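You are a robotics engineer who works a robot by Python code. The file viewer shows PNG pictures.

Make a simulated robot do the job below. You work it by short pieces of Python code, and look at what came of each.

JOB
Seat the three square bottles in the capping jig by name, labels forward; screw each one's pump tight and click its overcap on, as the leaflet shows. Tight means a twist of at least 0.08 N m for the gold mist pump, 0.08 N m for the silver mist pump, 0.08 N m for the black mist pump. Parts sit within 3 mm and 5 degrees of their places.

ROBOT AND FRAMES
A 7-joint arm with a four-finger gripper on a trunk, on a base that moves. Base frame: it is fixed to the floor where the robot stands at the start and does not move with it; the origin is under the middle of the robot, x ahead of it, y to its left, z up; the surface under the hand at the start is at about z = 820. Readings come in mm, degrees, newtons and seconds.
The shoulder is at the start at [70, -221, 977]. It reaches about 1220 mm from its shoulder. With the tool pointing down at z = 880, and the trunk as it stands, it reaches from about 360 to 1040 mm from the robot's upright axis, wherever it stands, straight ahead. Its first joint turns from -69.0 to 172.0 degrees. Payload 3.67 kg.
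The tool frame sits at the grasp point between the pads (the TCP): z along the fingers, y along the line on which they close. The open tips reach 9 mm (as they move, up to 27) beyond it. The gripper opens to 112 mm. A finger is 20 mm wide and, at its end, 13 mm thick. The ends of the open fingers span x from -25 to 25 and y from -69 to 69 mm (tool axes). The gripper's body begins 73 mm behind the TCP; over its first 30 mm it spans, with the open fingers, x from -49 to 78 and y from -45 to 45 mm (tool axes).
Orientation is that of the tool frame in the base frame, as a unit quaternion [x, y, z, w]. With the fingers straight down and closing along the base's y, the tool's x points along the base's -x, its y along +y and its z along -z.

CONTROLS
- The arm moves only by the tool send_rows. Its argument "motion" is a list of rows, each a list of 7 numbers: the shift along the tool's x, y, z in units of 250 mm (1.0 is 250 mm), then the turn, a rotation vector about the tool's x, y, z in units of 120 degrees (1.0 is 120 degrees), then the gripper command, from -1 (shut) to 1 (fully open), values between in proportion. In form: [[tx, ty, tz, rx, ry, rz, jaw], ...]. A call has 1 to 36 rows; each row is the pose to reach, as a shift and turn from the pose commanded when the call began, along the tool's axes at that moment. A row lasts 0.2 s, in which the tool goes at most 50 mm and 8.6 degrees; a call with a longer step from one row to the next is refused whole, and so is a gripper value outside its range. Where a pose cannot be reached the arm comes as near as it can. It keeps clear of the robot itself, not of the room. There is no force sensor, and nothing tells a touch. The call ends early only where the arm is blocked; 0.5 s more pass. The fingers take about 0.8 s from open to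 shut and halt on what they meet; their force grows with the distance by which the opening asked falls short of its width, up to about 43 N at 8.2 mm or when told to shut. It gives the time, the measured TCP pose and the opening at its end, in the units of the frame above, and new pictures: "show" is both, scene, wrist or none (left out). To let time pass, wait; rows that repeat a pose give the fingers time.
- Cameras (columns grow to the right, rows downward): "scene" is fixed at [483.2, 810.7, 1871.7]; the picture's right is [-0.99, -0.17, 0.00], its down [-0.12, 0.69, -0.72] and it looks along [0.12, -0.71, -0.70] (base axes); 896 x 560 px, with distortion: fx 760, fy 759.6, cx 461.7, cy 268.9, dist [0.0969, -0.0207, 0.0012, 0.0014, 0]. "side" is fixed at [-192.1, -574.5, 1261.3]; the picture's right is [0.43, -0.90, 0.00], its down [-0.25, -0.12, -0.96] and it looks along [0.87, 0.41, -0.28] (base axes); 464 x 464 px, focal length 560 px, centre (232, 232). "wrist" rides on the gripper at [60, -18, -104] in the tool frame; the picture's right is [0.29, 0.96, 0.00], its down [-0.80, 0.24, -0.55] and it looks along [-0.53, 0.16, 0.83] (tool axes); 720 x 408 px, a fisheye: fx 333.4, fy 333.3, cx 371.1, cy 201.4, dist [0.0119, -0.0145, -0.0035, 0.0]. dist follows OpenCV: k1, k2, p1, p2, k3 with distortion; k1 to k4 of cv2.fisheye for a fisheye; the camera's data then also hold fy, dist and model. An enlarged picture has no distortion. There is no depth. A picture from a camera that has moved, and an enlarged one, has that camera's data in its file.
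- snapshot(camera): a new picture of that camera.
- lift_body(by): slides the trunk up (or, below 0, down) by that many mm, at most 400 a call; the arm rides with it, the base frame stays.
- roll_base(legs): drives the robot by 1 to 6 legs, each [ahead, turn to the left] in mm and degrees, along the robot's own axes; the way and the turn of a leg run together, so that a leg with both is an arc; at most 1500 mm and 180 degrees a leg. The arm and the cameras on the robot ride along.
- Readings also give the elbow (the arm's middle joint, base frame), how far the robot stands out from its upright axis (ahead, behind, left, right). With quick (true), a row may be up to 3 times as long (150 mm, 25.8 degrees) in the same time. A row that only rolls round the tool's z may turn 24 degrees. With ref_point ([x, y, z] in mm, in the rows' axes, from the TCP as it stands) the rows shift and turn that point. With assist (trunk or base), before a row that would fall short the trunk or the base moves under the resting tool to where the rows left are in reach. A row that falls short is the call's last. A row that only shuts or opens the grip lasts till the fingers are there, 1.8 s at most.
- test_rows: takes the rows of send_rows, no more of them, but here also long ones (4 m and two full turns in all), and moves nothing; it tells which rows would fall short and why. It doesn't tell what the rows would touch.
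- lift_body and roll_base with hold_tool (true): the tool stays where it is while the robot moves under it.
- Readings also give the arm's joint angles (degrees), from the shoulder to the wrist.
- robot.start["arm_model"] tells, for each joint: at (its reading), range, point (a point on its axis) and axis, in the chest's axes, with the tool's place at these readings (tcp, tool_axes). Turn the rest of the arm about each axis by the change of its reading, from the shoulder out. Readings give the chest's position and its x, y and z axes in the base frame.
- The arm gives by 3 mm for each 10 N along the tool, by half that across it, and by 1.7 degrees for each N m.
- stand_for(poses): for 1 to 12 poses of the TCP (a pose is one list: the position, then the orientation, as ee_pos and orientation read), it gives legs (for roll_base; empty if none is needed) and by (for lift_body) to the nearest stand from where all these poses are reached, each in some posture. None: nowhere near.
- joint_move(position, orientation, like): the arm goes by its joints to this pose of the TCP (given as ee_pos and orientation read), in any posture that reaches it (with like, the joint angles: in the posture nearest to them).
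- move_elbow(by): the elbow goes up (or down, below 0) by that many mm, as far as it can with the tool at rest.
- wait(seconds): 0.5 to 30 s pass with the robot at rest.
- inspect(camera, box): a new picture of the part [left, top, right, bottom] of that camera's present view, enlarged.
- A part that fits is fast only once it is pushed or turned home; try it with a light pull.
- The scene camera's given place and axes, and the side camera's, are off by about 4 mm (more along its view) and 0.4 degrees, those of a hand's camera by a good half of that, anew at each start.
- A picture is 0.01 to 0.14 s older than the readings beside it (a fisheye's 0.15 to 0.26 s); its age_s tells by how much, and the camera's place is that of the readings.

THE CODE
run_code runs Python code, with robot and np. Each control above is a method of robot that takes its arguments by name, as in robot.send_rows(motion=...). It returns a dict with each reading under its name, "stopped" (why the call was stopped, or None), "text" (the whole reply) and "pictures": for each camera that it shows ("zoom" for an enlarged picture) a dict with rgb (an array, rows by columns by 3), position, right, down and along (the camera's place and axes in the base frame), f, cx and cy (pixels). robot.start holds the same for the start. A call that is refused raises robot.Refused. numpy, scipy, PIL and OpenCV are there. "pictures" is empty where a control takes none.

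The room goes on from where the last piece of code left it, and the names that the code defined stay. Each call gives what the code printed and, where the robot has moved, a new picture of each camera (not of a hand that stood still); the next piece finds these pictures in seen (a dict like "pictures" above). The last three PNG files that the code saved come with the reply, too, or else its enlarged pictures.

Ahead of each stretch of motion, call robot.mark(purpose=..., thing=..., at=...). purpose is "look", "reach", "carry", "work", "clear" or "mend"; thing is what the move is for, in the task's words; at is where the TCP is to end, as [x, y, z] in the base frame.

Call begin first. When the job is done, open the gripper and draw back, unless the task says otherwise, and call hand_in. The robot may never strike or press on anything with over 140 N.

Request:
begin()

```text
The code runs in /workdir/runs/start0.
time: 0.0
ee_pos: [552.5, -481.6, 1132.7]
orientation: [0.0, 1.0, 0.0, -0.001]
grip_width: 112.1
joint angles: [169.6, -5.9, -37.0, 105.2, 11.6, -70.3, -39.9]
elbow: [192.1, -192.4, 1481.6]
trunk travel left (down, up): [-425.0, 415.0]
robot x, y, heading: [-2.9, -1.9, 0.0]
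stands out: [617.0, 280.0, 300.0, 561.0]
chest position: [-0.0, -0.1, 977.8]
chest axes: [[1.0, 0.0, -0.0001], [0.0, 1.0, 0.0004], [0.0001, -0.0004, 1.0]]
at 0 s; pictures: scene, wrist, side
```

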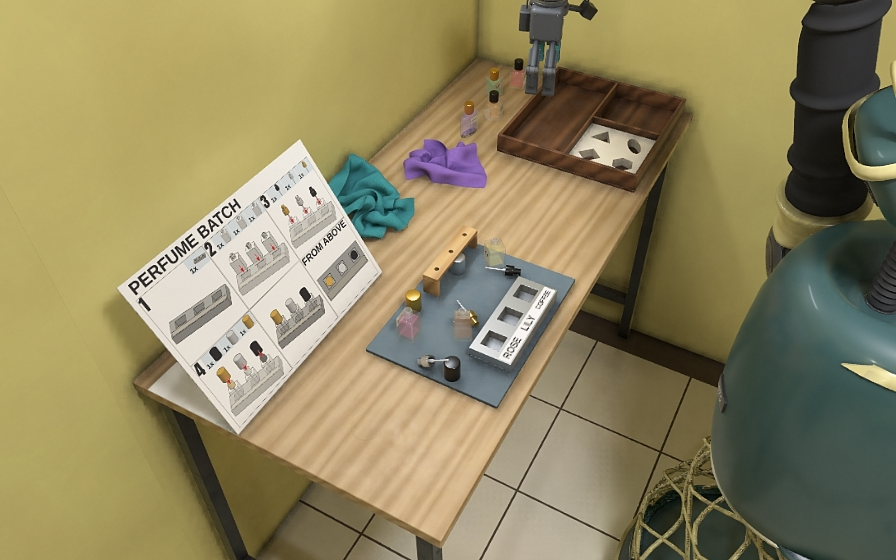

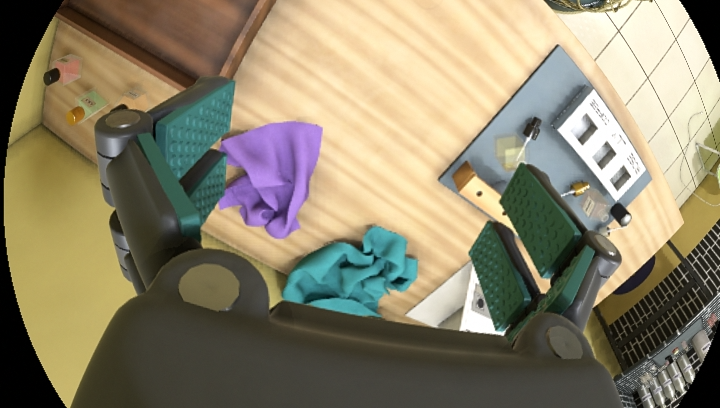

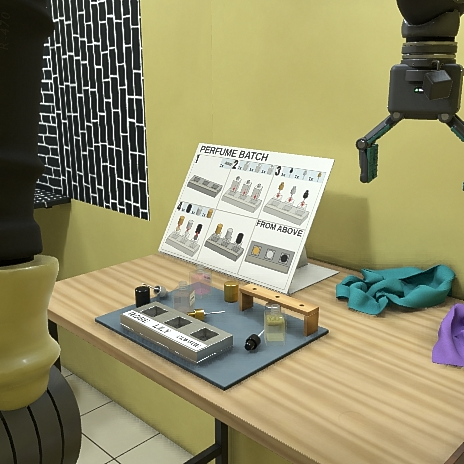

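```python
print(robot.start.keys())
print(robot.start['arm_model'])
for k,v in robot.start['pictures'].items():
    print(k,{a:(b if a!='rgb' else b.shape) for a,b in v.items()})
from PIL import Image
r=robot.inspect(camera='side',box=[150,135,345,300]); Image.fromarray(r['pictures']['zoom']['rgb']).save('a.png')
print(r['text'])
r=robot.inspect(camera='scene',box=[360,215,585,415]); Image.fromarray(r['pictures']['zoom']['rgb']).save('b.png')
r=robot.inspect(camera='side',box=[90,260,335,400]); Image.fromarray(r['pictures']['zoom']['rgb']).save('c.png')
print({a:(b if a!='rgb' else b.shape) for a,b in r['pictures']['zoom'].items()})
```

```text
dict_keys(['stopped', 'text', 'time', 'ee_pos', 'orientation', 'grip_width', 'joint angles', 'elbow', 'trunk travel left (down, up)', 'robot x, y, heading', 'stands out', 'chest position', 'chest axes', 'pictures', 'arm_model'])
{'at': [169.6, -5.88, -36.97, 105.18, 11.59, -70.3, -39.92], 'range': [[-66.0, 170.0], [-23.0, 147.0], [-147.0, 147.0], [2.0, 144.0], [-164.0, 164.0], [-115.0, 115.0], [-172.0, 172.0]], 'point': [[69.9, -135.8, 0.1], [69.9, -221.1, 0.2], [97.9, -205.1, 152.8], [192.4, -189.6, 505.9], [317.3, -284.5, 487.9], [552.9, -481.7, 378.0], [553.0, -481.8, 323.0]], 'axis': [[0.0, -1.0, 0.0004], [0.9836, -0.0001, -0.1805], [0.1795, 0.1028, 0.9784], [0.5768, 0.7947, -0.1893], [0.7221, -0.6043, -0.3367], [-0.6418, -0.7669, 0.0001], [0.0003, -0.0003, -1.0]], 'slides': [False, False, False, False, False, False, False], 'tcp': [553.0, -481.8, 156.5], 'tool_axes': [[-1.0, 0.0, -0.0003], [0.0, 1.0, -0.0003], [0.0003, -0.0003, -1.0]]}
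scene {'position': array([ 483.2,  810.7, 1871.7]), 'right': array([-0.9857, -0.1687,  0.    ]), 'down': array([-0.1175,  0.6864, -0.7177]), 'along': array([ 0.1211, -0.7074, -0.6963]), 'f': 760.0, 'cx': 461.7, 'cy': 268.9, 'fy': 759.6, 'dist': array([ 0.0969, -0.0207,  0.0012,  0.0014,  0.    ]), 'model': 'radial', 'age_s': 0.038, 'rgb': (560, 896, 3)}
wrist {'position': array([ 492. , -500.3, 1236.9]), 'right': array([-0.2867,  0.958 ,  0.0013]), 'down': array([0.7983, 0.2381, 0.5532]), 'along': array([ 0.5296,  0.1596, -0.833 ]), 'f': 333.4, 'cx': 371.1, 'cy': 201.4, 'fy': 333.3, 'dist': array([ 0.0119, -0.0145, -0.0035,  0.    ]), 'model': 'fisheye', 'age_s': 0.195, 'rgb': (408, 720, 3)}
side {'position': array([-192.1, -574.5, 1261.3]), 'right': array([ 0.4313, -0.9022,  0.    ]), 'down': array([-0.249 , -0.1191, -0.9611]), 'along': array([ 0.8671,  0.4146, -0.276 ]), 'f': 560.0, 'cx': 232.0, 'cy': 232.0, 'age_s': 0.025, 'rgb': (464, 464, 3)}
2.38 times; it has an f, cx and cy of its own
{'position': array([-192.1, -574.5, 1261.3]), 'right': array([ 0.4313, -0.9022,  0.    ]), 'down': array([-0.249 , -0.1191, -0.9611]), 'along': array([ 0.8671,  0.4146, -0.276 ]), 'f': 1060.6, 'cx': 268.9, 'cy': 46.4, 'age_s': 0.025, 'rgb': (464, 464, 3)}
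at 0 s; pictures: a.png, b.png, c.png
```

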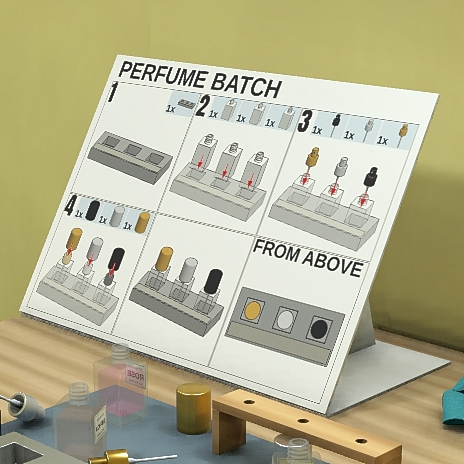

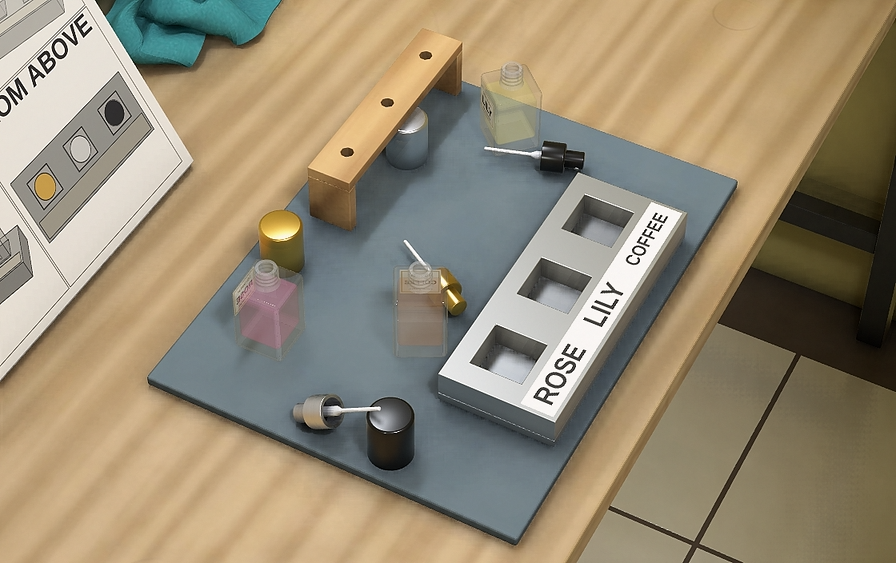

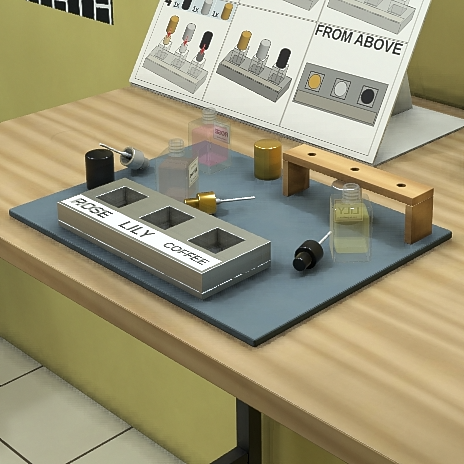

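```python
import cv2
def zoom(cam,box,name,scale=1):
    r=robot.inspect(camera=cam,box=box); p=r['pictures']['zoom']
    im=Image.fromarray(p['rgb'])
    if scale!=1: im=im.resize((int(im.width*scale),int(im.height*scale)),Image.LANCZOS)
    im.save(name); return p
zoom('side',[215,155,295,235],'a.png',2)
zoom('side',[260,155,340,235],'b.png',2)
zoom('side',[160,195,260,285],'c.png',2)
```

```text
at 0 s; pictures: a.png, b.png, c.png
```

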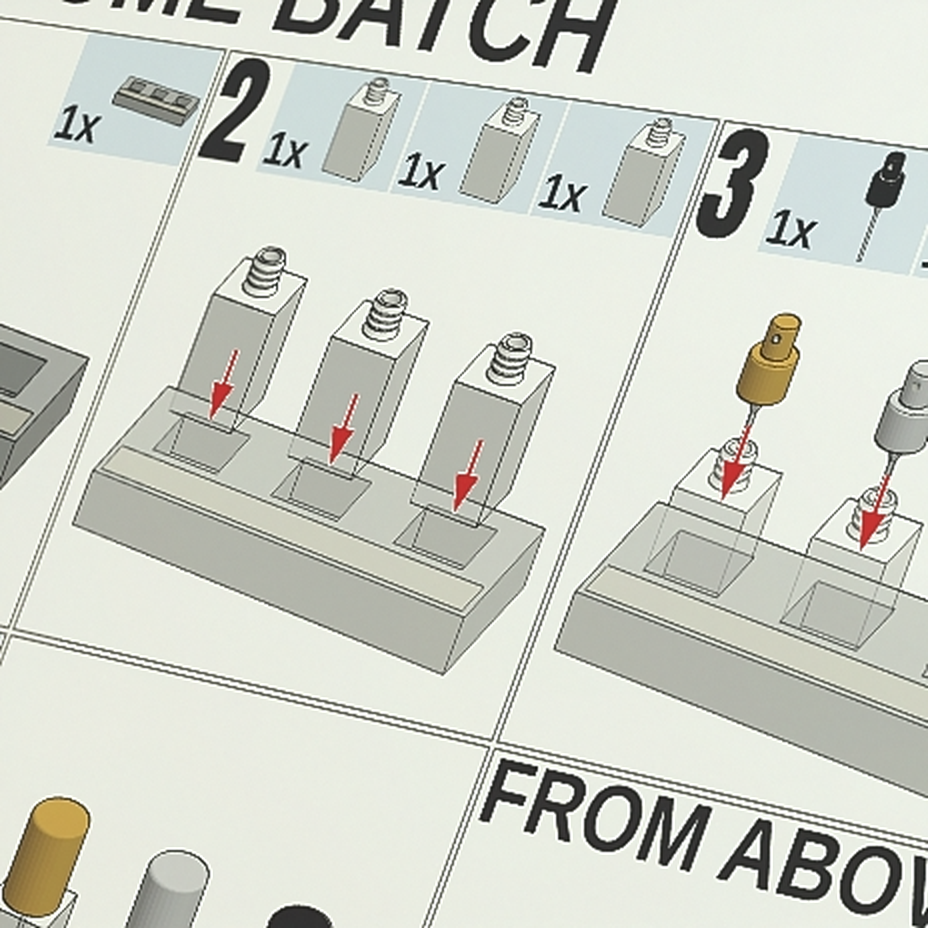

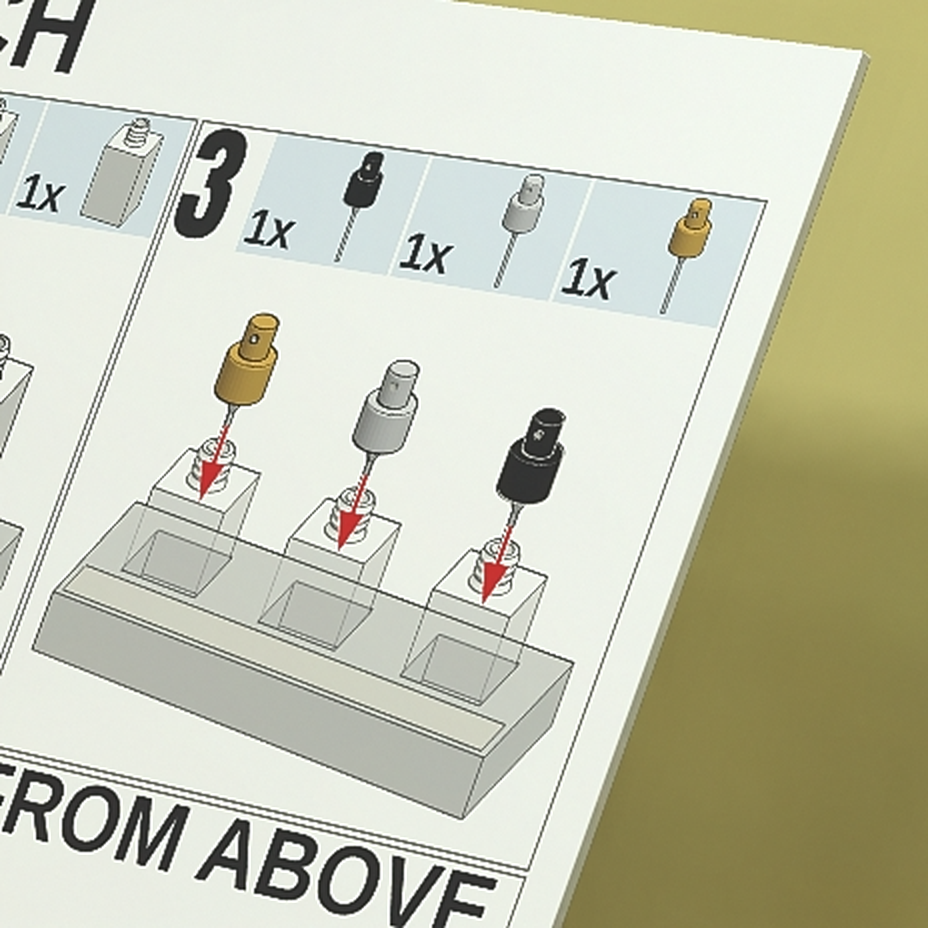

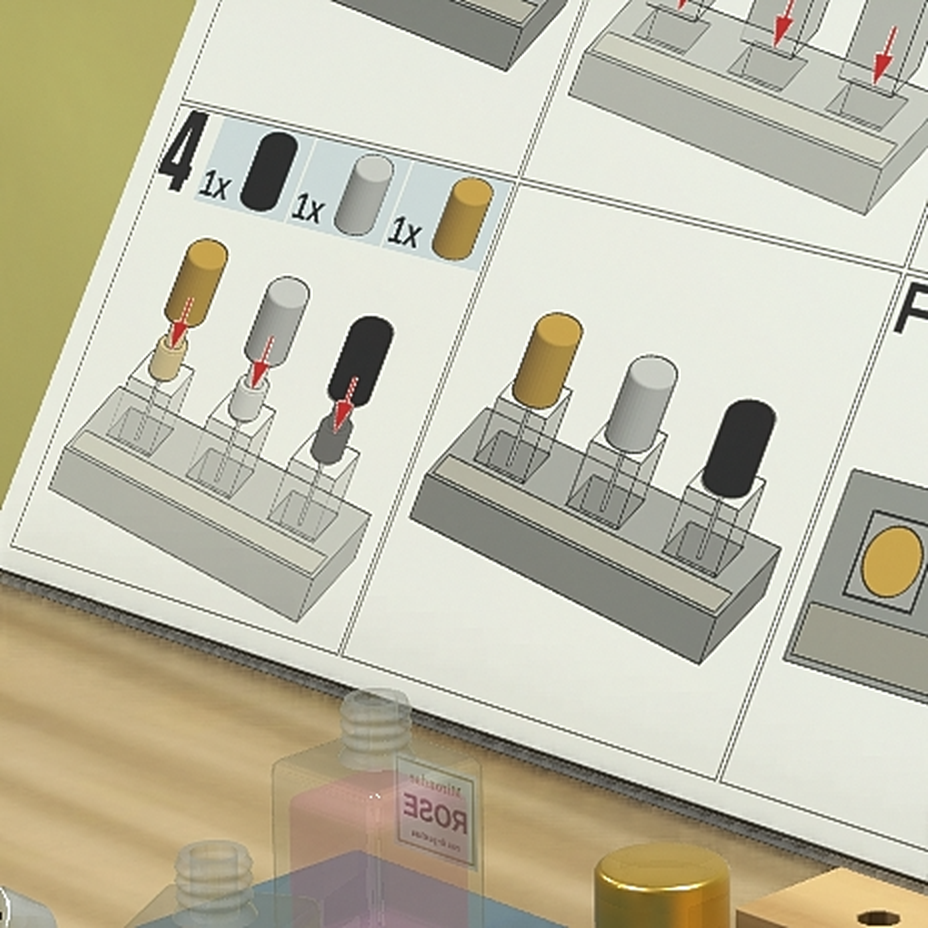

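```python
Z={}
Z['s1']=zoom('scene',[385,280,495,395],'a.png',1.5)
Z['s2']=zoom('scene',[415,220,545,300],'b.png',1.3)
Z['s3']=zoom('scene',[455,268,570,378],'c.png',1.5)
for k in Z: print(k,{a:(b if a!='rgb' else b.shape) for a,b in Z[k].items()})
```

```text
s1 {'position': array([ 483.2,  810.7, 1871.7]), 'right': array([-0.9857, -0.1687,  0.    ]), 'down': array([-0.1175,  0.6864, -0.7177]), 'along': array([ 0.1211, -0.7074, -0.6963]), 'f': 3732.9, 'cx': 554.5, 'cy': -54.7, 'age_s': 0.038, 'rgb': (563, 896, 3)}
s2 {'position': array([ 483.2,  810.7, 1871.7]), 'right': array([-0.9857, -0.1687,  0.    ]), 'down': array([-0.1175,  0.6864, -0.7177]), 'along': array([ 0.1211, -0.7074, -0.6963]), 'f': 5243.6, 'cx': 321.9, 'cy': 342.7, 'age_s': 0.038, 'rgb': (563, 896, 3)}
s3 {'position': array([ 483.2,  810.7, 1871.7]), 'right': array([-0.9857, -0.1687,  0.    ]), 'down': array([-0.1175,  0.6864, -0.7177]), 'along': array([ 0.1211, -0.7074, -0.6963]), 'f': 3899.7, 'cx': 187.9, 'cy': 4.5, 'age_s': 0.038, 'rgb': (563, 896, 3)}
at 0 s; pictures: a.png, b.png, c.png
```

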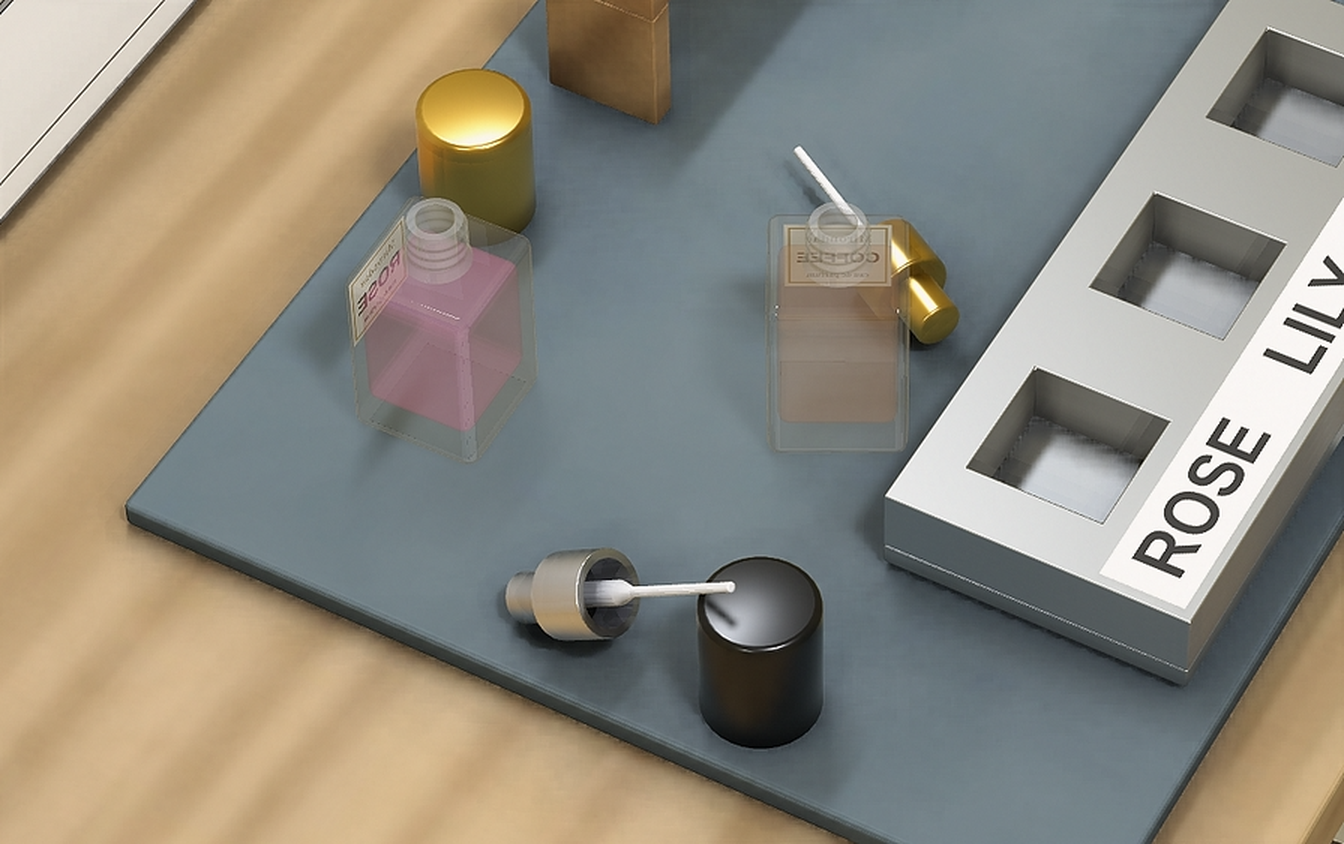

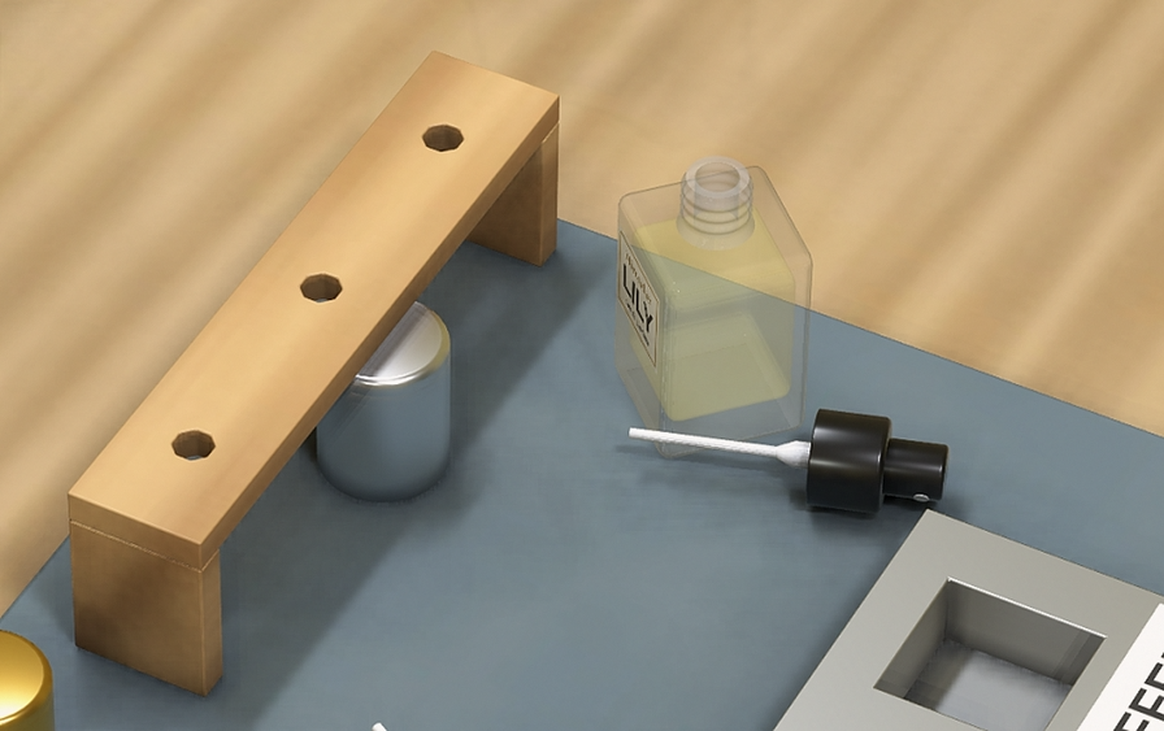

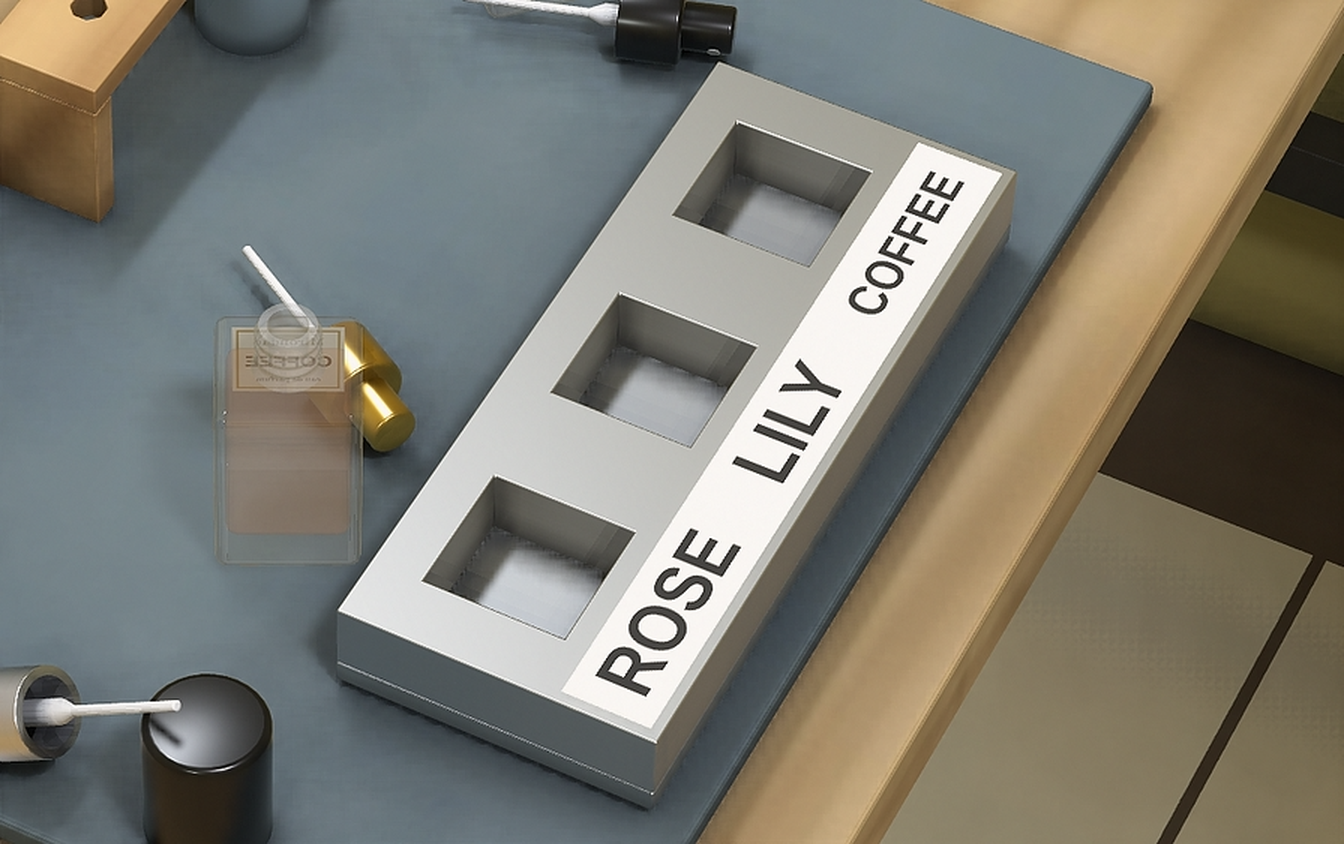

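```python
Z['d1']=zoom('side',[125,255,215,345],'a.png',2)
Z['d2']=zoom('side',[215,268,325,368],'b.png',2)
Z['d3']=zoom('side',[160,280,245,365],'c.png',2)
for k in ['d1','d2','d3']: print(k,{a:(b if a!='rgb' else b.shape) for a,b in Z[k].items()})
```

```text
d1 {'position': array([-192.1, -574.5, 1261.3]), 'right': array([ 0.4313, -0.9022,  0.    ]), 'down': array([-0.249 , -0.1191, -0.9611]), 'along': array([ 0.8671,  0.4146, -0.276 ]), 'f': 2887.2, 'cx': 551.6, 'cy': -118.6, 'age_s': 0.025, 'rgb': (464, 464, 3)}
d2 {'position': array([-192.1, -574.5, 1261.3]), 'right': array([ 0.4313, -0.9022,  0.    ]), 'down': array([-0.249 , -0.1191, -0.9611]), 'along': array([ 0.8671,  0.4146, -0.276 ]), 'f': 2362.3, 'cx': 71.7, 'cy': -130.8, 'age_s': 0.025, 'rgb': (464, 464, 3)}
d3 {'position': array([-192.1, -574.5, 1261.3]), 'right': array([ 0.4313, -0.9022,  0.    ]), 'down': array([-0.249 , -0.1191, -0.9611]), 'along': array([ 0.8671,  0.4146, -0.276 ]), 'f': 3057.0, 'cx': 393.0, 'cy': -262.0, 'age_s': 0.025, 'rgb': (464, 464, 3)}
at 0 s; pictures: a.png, b.png, c.png
```

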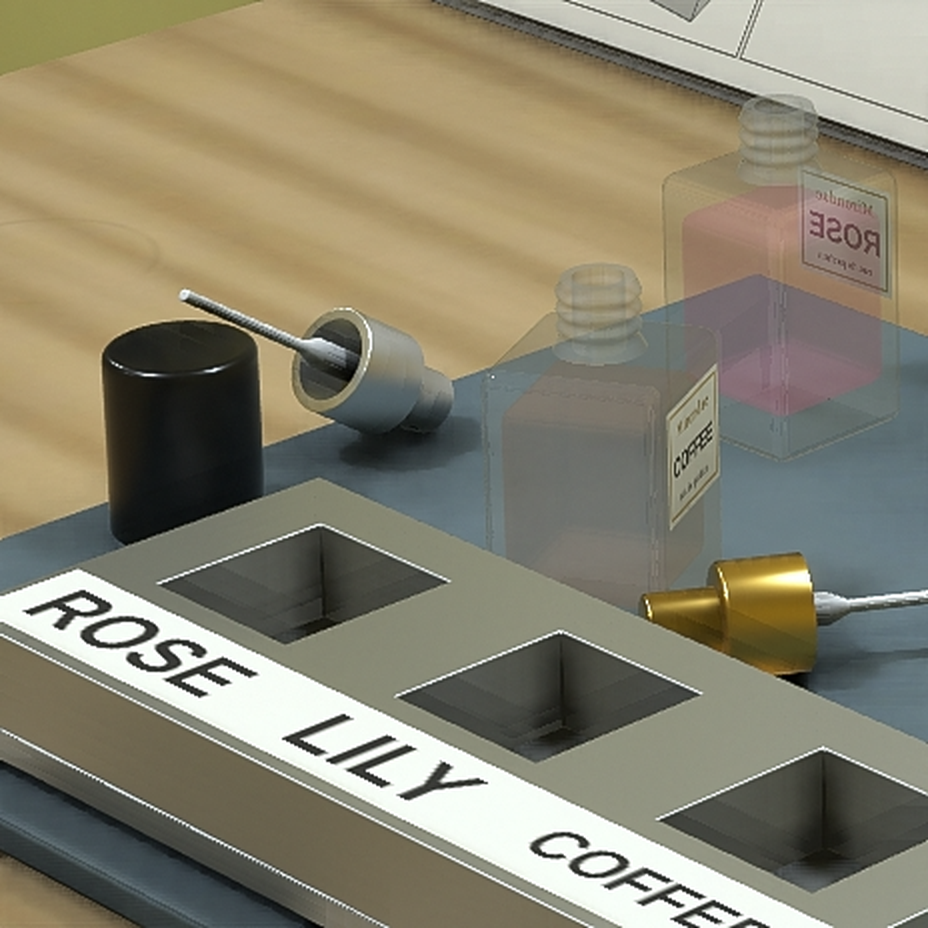

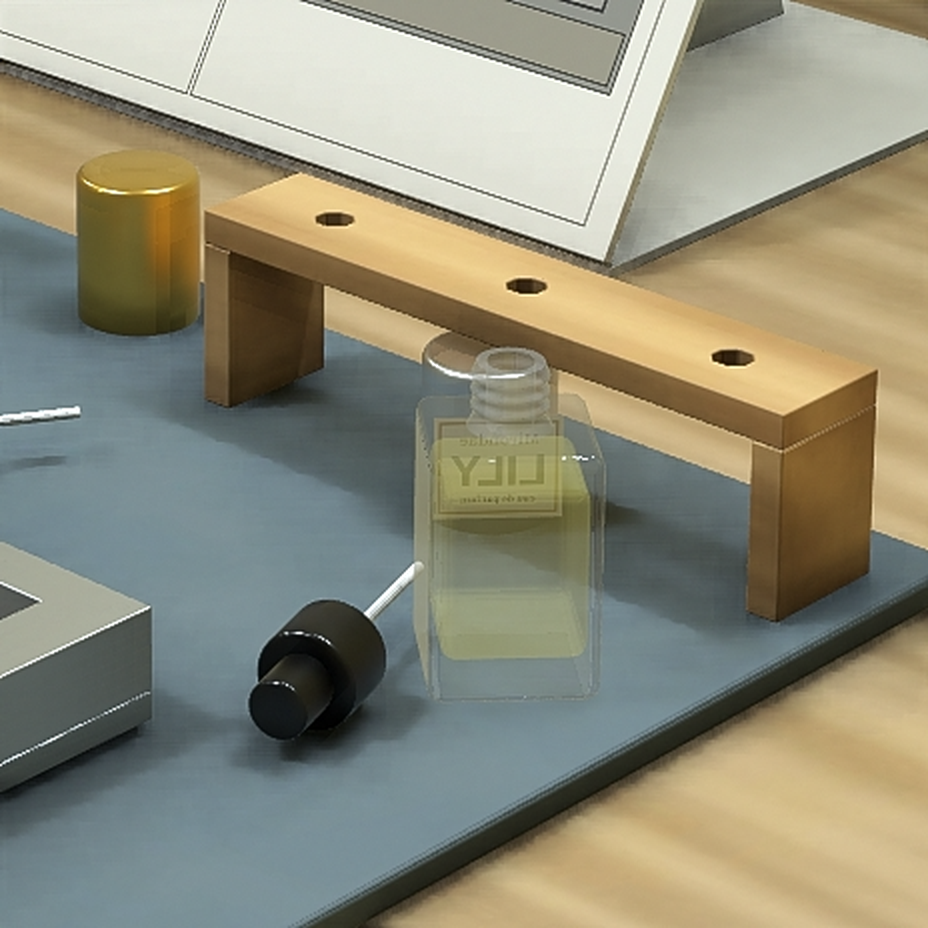

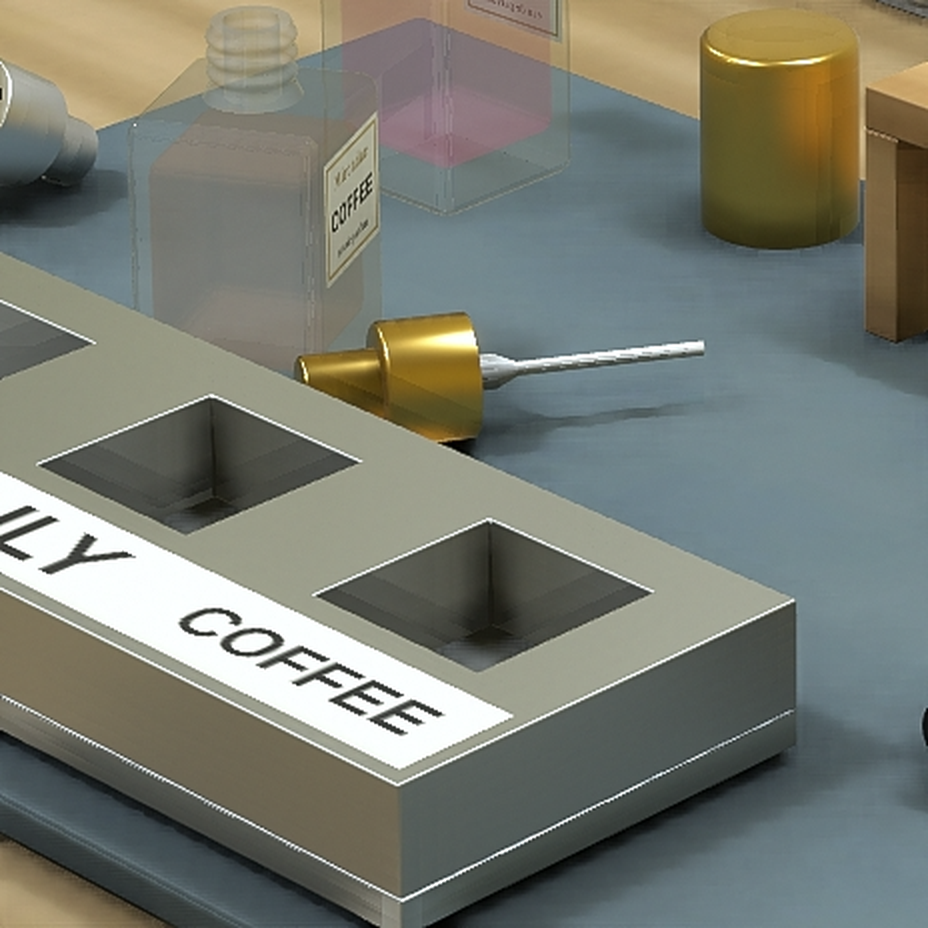

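```python
from scipy.spatial.transform import Rotation as Rot
from scipy.optimize import least_squares
np.set_printoptions(precision=1,suppress=True,linewidth=150)
def axes(p):
    M=np.array([p['right'],p['down'],p['along']],float)
    U,S,Vt=np.linalg.svd(M); return U@Vt
def ray(p,u,v,s=1):
    d=np.array([(u/s-p['cx'])/p['f'],(v/s-p['cy'])/p['f'],1.0])@axes(p)
    return np.array(p['position'],float),d/np.linalg.norm(d)
def tri(rays):
    A=np.zeros((3,3));b=np.zeros(3)
    for o,d in rays:
        M=np.eye(3)-np.outer(d,d);A+=M;b+=M@o
    P=np.linalg.solve(A,b)
    return P,[round(float(np.linalg.norm(np.cross(P-o,d))),1) for o,d in rays]
def onz(r,z):
    o,d=r; return o+d*(z-o[2])/d[2]
SC={'s1':1.5,'s2':1.3,'s3':1.5,'d1':2,'d2':2,'d3':2}
obs={
'jBL':[('s3',338,612),('d1',320,479)],'jBR':[('s3',719,62),('d3',796,601)],'jFR':[('s3',1016,172),('d3',400,785)],
'rBL':[('s3',422,580),('d1',321,524)],'rBR':[('s3',496,476),('d1',450,580)],'rFR':[('s3',636,530),('d1',288,644)],'rFL':[('s3',565,638),('d1',157,582)],
'lBL':[('s3',551,392),('d3',211,395)],'lBR':[('s3',620,293),('d3',362,460)],'lFR':[('s3',757,345),('d3',188,534)],'lFL':[('s3',690,447),('d3',37,463)],
'cBL':[('s3',673,215),('d3',490,520)],'cBR':[('s3',738,121),('d3',654,591)],'cFR':[('s3',873,172),('d3',477,672)],'cFL':[('s3',810,267),('d3',313,594)],
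'kBL':[('s2',69,494),('d2',302,173)],'kFL':[('s2',202,545),('d2',205,212)],'kFR':[('s2',560,97),('d2',783,415)],'kBR':[('s2',435,51),('d2',877,371)],
'h1':[('s2',193,444),('d2',335,218)],'h2':[('s2',321,287),('d2',526,286)],'h3':[('s2',442,137),('d2',732,357)],
'kfootFR':[('s2',542,266),('d2',749,612)],
'Sg_tip':[('s1',733,587),('d1',185,296)],'Gd_tip':[('s1',798,150),('d3',704,348)],'Bk_tip':[('s2',630,433),('d2',420,568)],
'Bk_head':[('s2',946,473),('d2',277,712)],'Gd_head':[('s1',939,323),('d3',300,384)],
'capB':[('s1',761,603),('d1',180,347)],'capG':[('s1',473,107),('d2',138,171)],
'nR':[('s1',436,217),('d1',778,105)],'nC':[('s1',838,222),('d1',598,277)],'nL':[('s2',717,177),('d2',509,360)],
}
for k,o in obs.items():
    P,e=tri([ray(Z[c],u,v,SC[c]) for c,u,v in o]); print(k,P,e)
Z['w1']=zoom('wrist',[540,70,660,240],'a.png',2)
Z['w2']=zoom('wrist',[435,95,565,215],'b.png',2)
print({a:(b if a!='rgb' else b.shape) for a,b in Z['w1'].items()})
```

```text
jBL [614.6 -33.3 851.7] [0.4, 0.4]
jBR [ 549.8 -222.   853.2] [0.7, 0.7]
jFR [ 474.5 -196.8  853.3] [0.3, 0.3]
rBL [597.  -45.2 852.3] [0.7, 0.7]
rBR [585.1 -78.9 852.7] [0.4, 0.4]
rFR [551.1 -68.2 852.7] [0.4, 0.4]
rFL [562.9 -33.8 852.6] [0.4, 0.4]
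lBL [ 575.9 -106.6  852.7] [0.7, 0.7]
lBR [ 564.1 -140.5  853.2] [0.5, 0.5]
lFR [ 530.1 -129.5  853.1] [0.5, 0.5]
lFL [541.9 -95.2 852.8] [0.4, 0.4]
cBL [ 554.7 -168.2  853. ] [0.7, 0.7]
cBR [ 542.9 -202.   853.6] [0.7, 0.7]
cFR [ 508.7 -190.6  853.5] [0.5, 0.5]
cFL [ 520.5 -156.7  853.3] [0.4, 0.4]
kBL [ 725.7 -176.3  872.7] [1.0, 1.0]
kFL [ 695.4 -166.2  872.5] [1.2, 1.2]
kFR [ 643.9 -316.5  873.7] [1.1, 1.1]
kBR [ 673.7 -326.9  873.6] [1.4, 1.4]
h1 [ 702.8 -194.4  873.4] [1.3, 1.3]
h2 [ 684.9 -246.4  873.5] [1.4, 1.4]
h3 [ 667.2 -298.3  873.9] [1.4, 1.4]
kfootFR [ 646.3 -310.3  828.1] [1.0, 1.0]
Sg_tip [642.3  13.5 869.3] [0.5, 0.5]
Gd_tip [ 656.7 -154.1  837.4] [0.8, 0.8]
Bk_tip [ 617.5 -250.1  837.9] [1.0, 1.0]
Bk_head [ 548.2 -249.2  838.2] [0.8, 0.8]
Gd_head [ 612.2 -101.4  838.6] [0.5, 0.5]
capB [636.3  11.  861.7] [0.5, 0.5]
capG [ 734.8 -131.   862.6] [1.3, 1.3]
nR [728.2 -66.2 892.3] [1.3, 1.3]
nC [633.9 -81.2 892.1] [1.0, 1.0]
nL [ 603.3 -273.8  893.6] [1.3, 1.3]
{'position': array([ 492. , -500.3, 1236.9]), 'right': array([-0.3,  1. ,  0. ]), 'down': array([0.8, 0.2, 0.6]), 'along': array([ 0.5,  0.2, -0.8]), 'f': 966.8, 'cx': -531.6, 'cy': 566.6, 'age_s': 0.195, 'rgb': (720, 720, 3)}
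at 0 s; pictures: a.png, b.png
```

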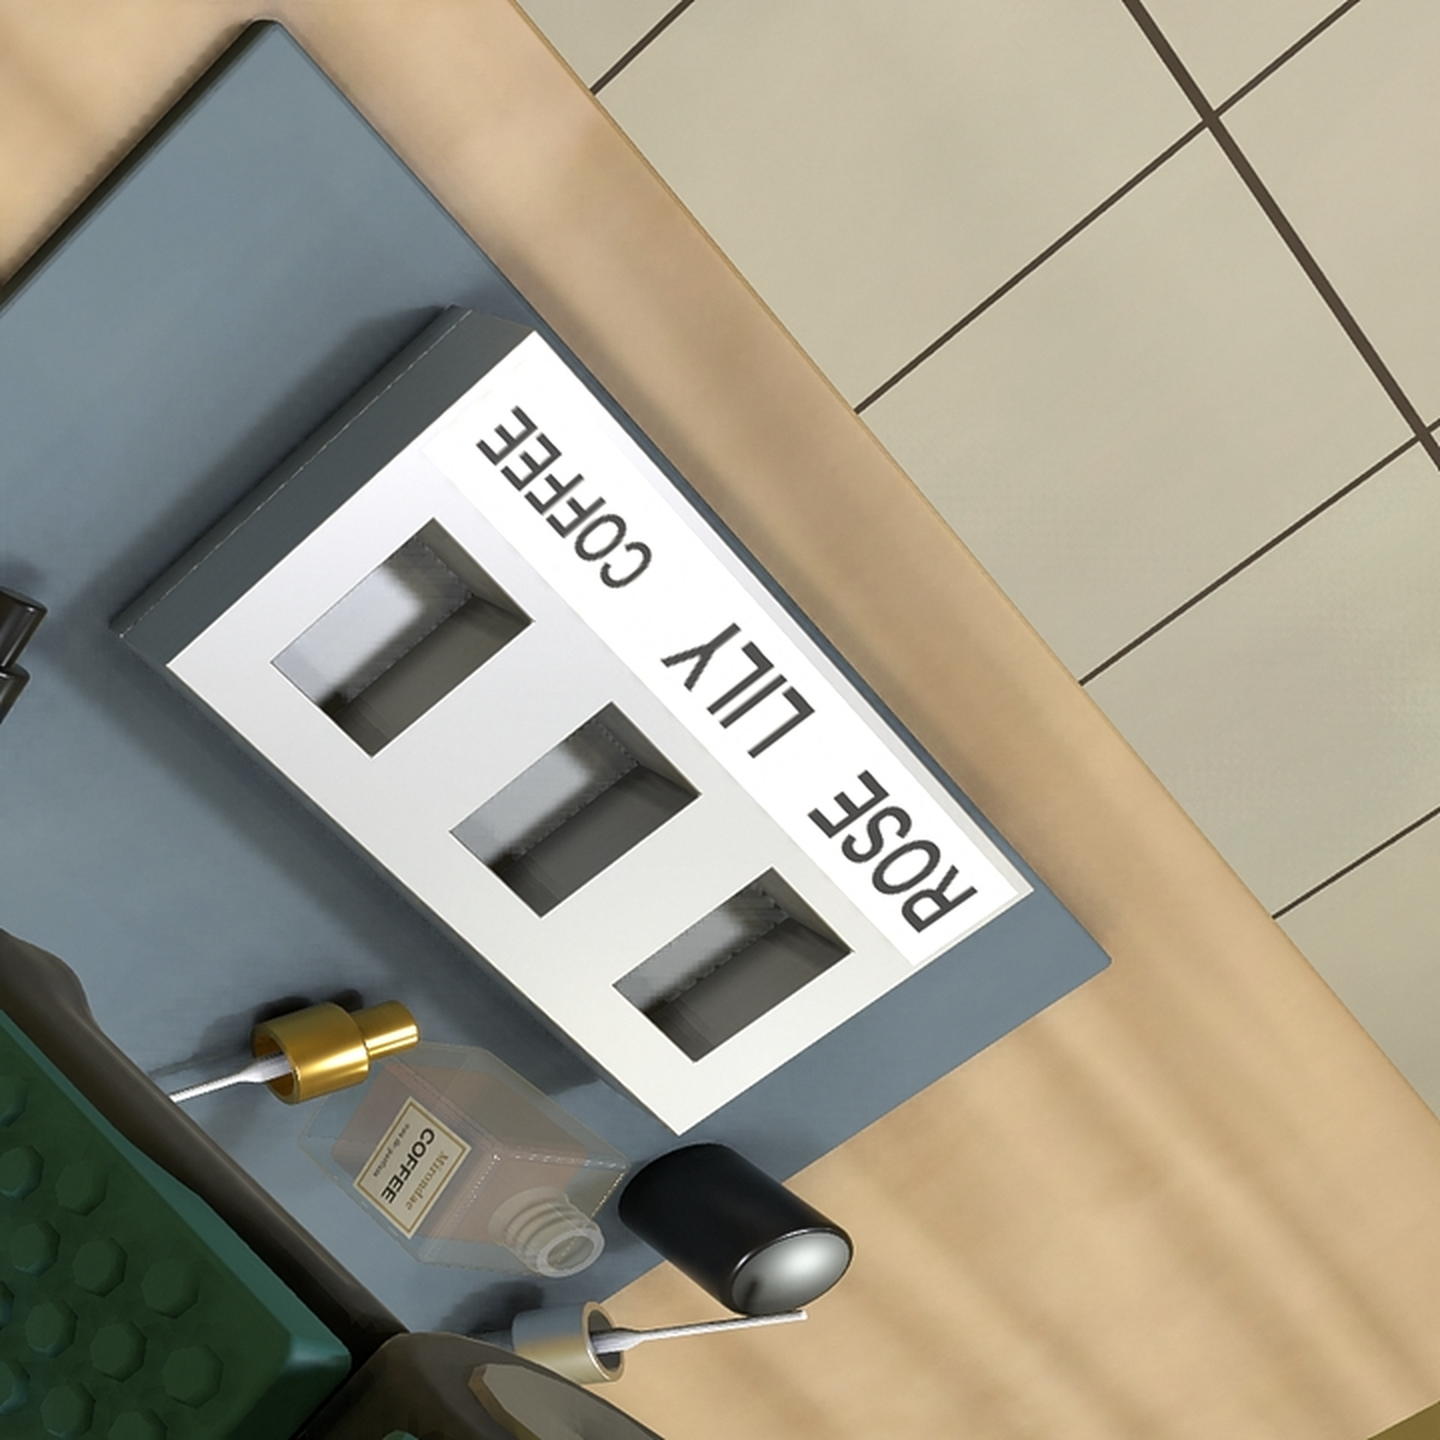

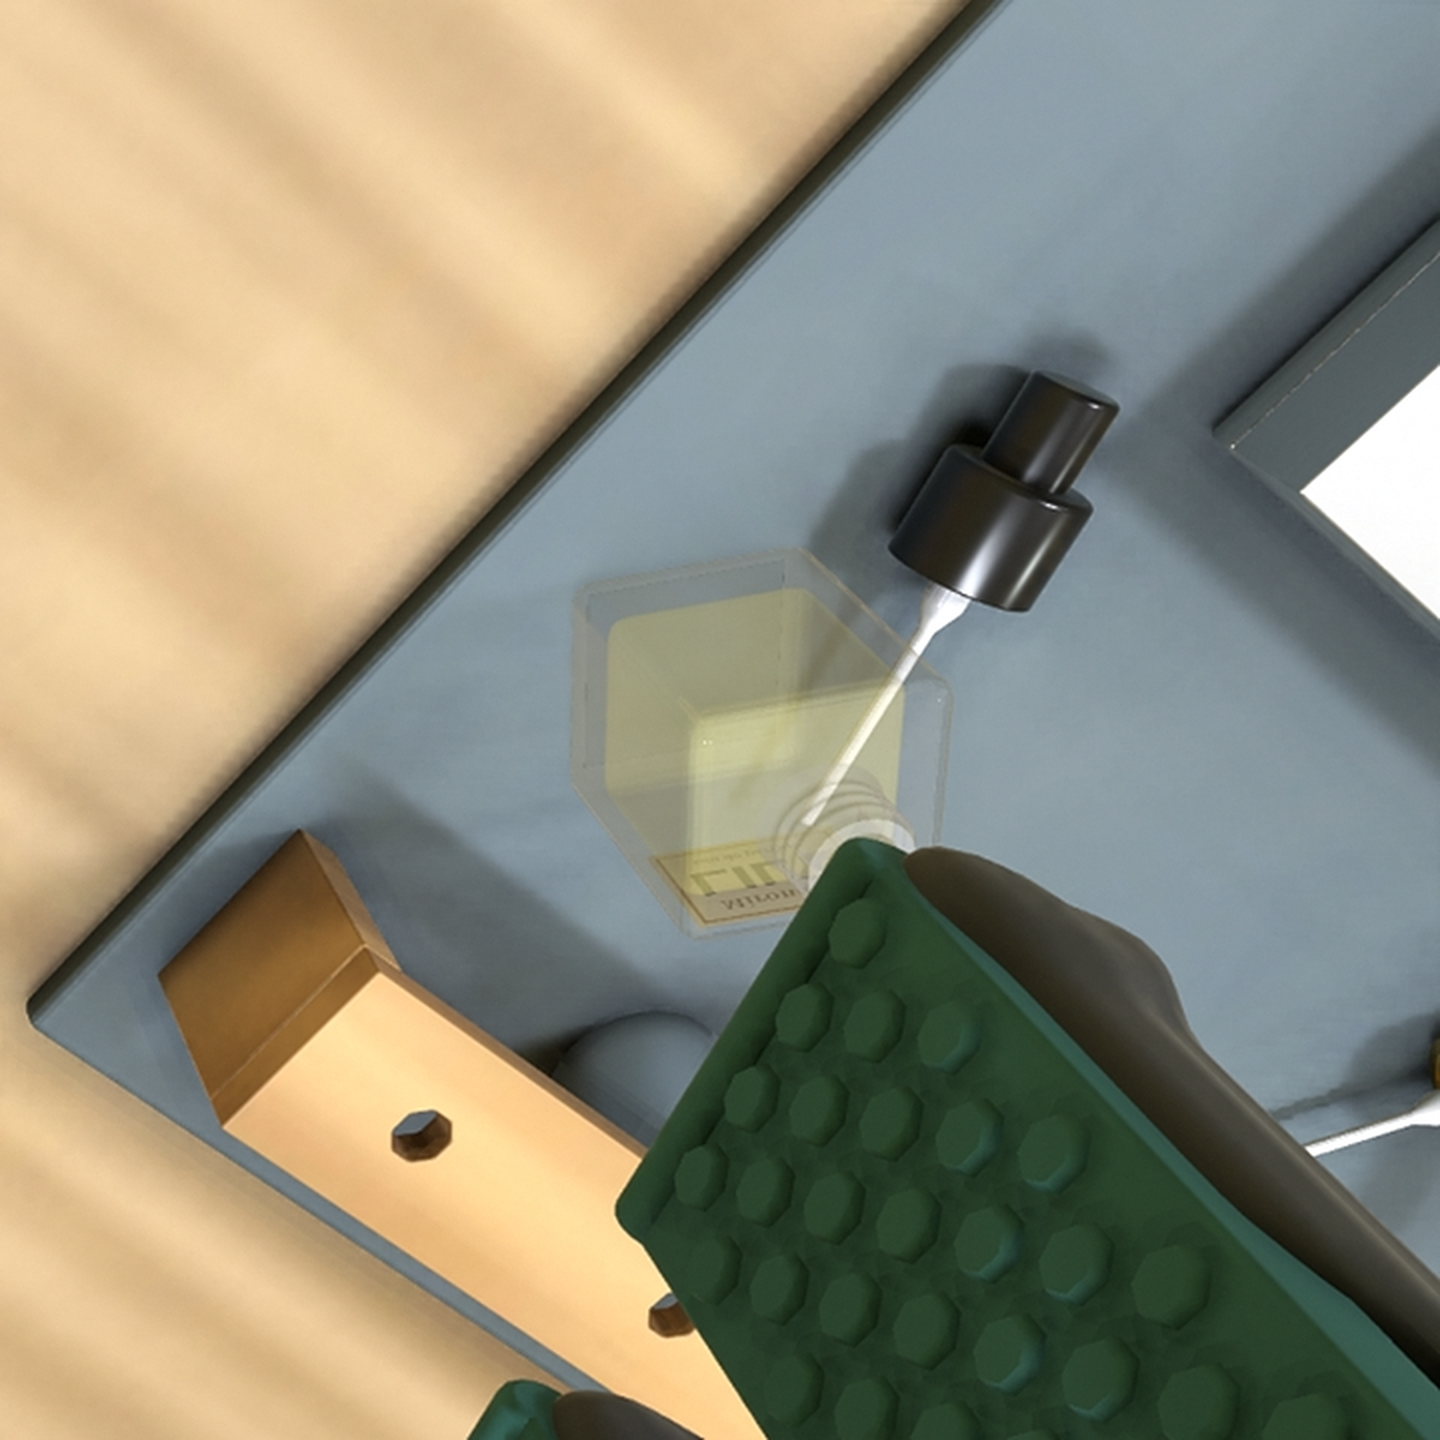

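```python
Z['g1']=zoom('side',[345,85,464,204],'a.png',2)
Z['g2']=zoom('scene',[490,0,620,110],'b.png',1.5)
Z['g3']=zoom('wrist',[90,60,260,260],'c.png',1.3)
```

```text
at 0 s; pictures: a.png, b.png, c.png
```

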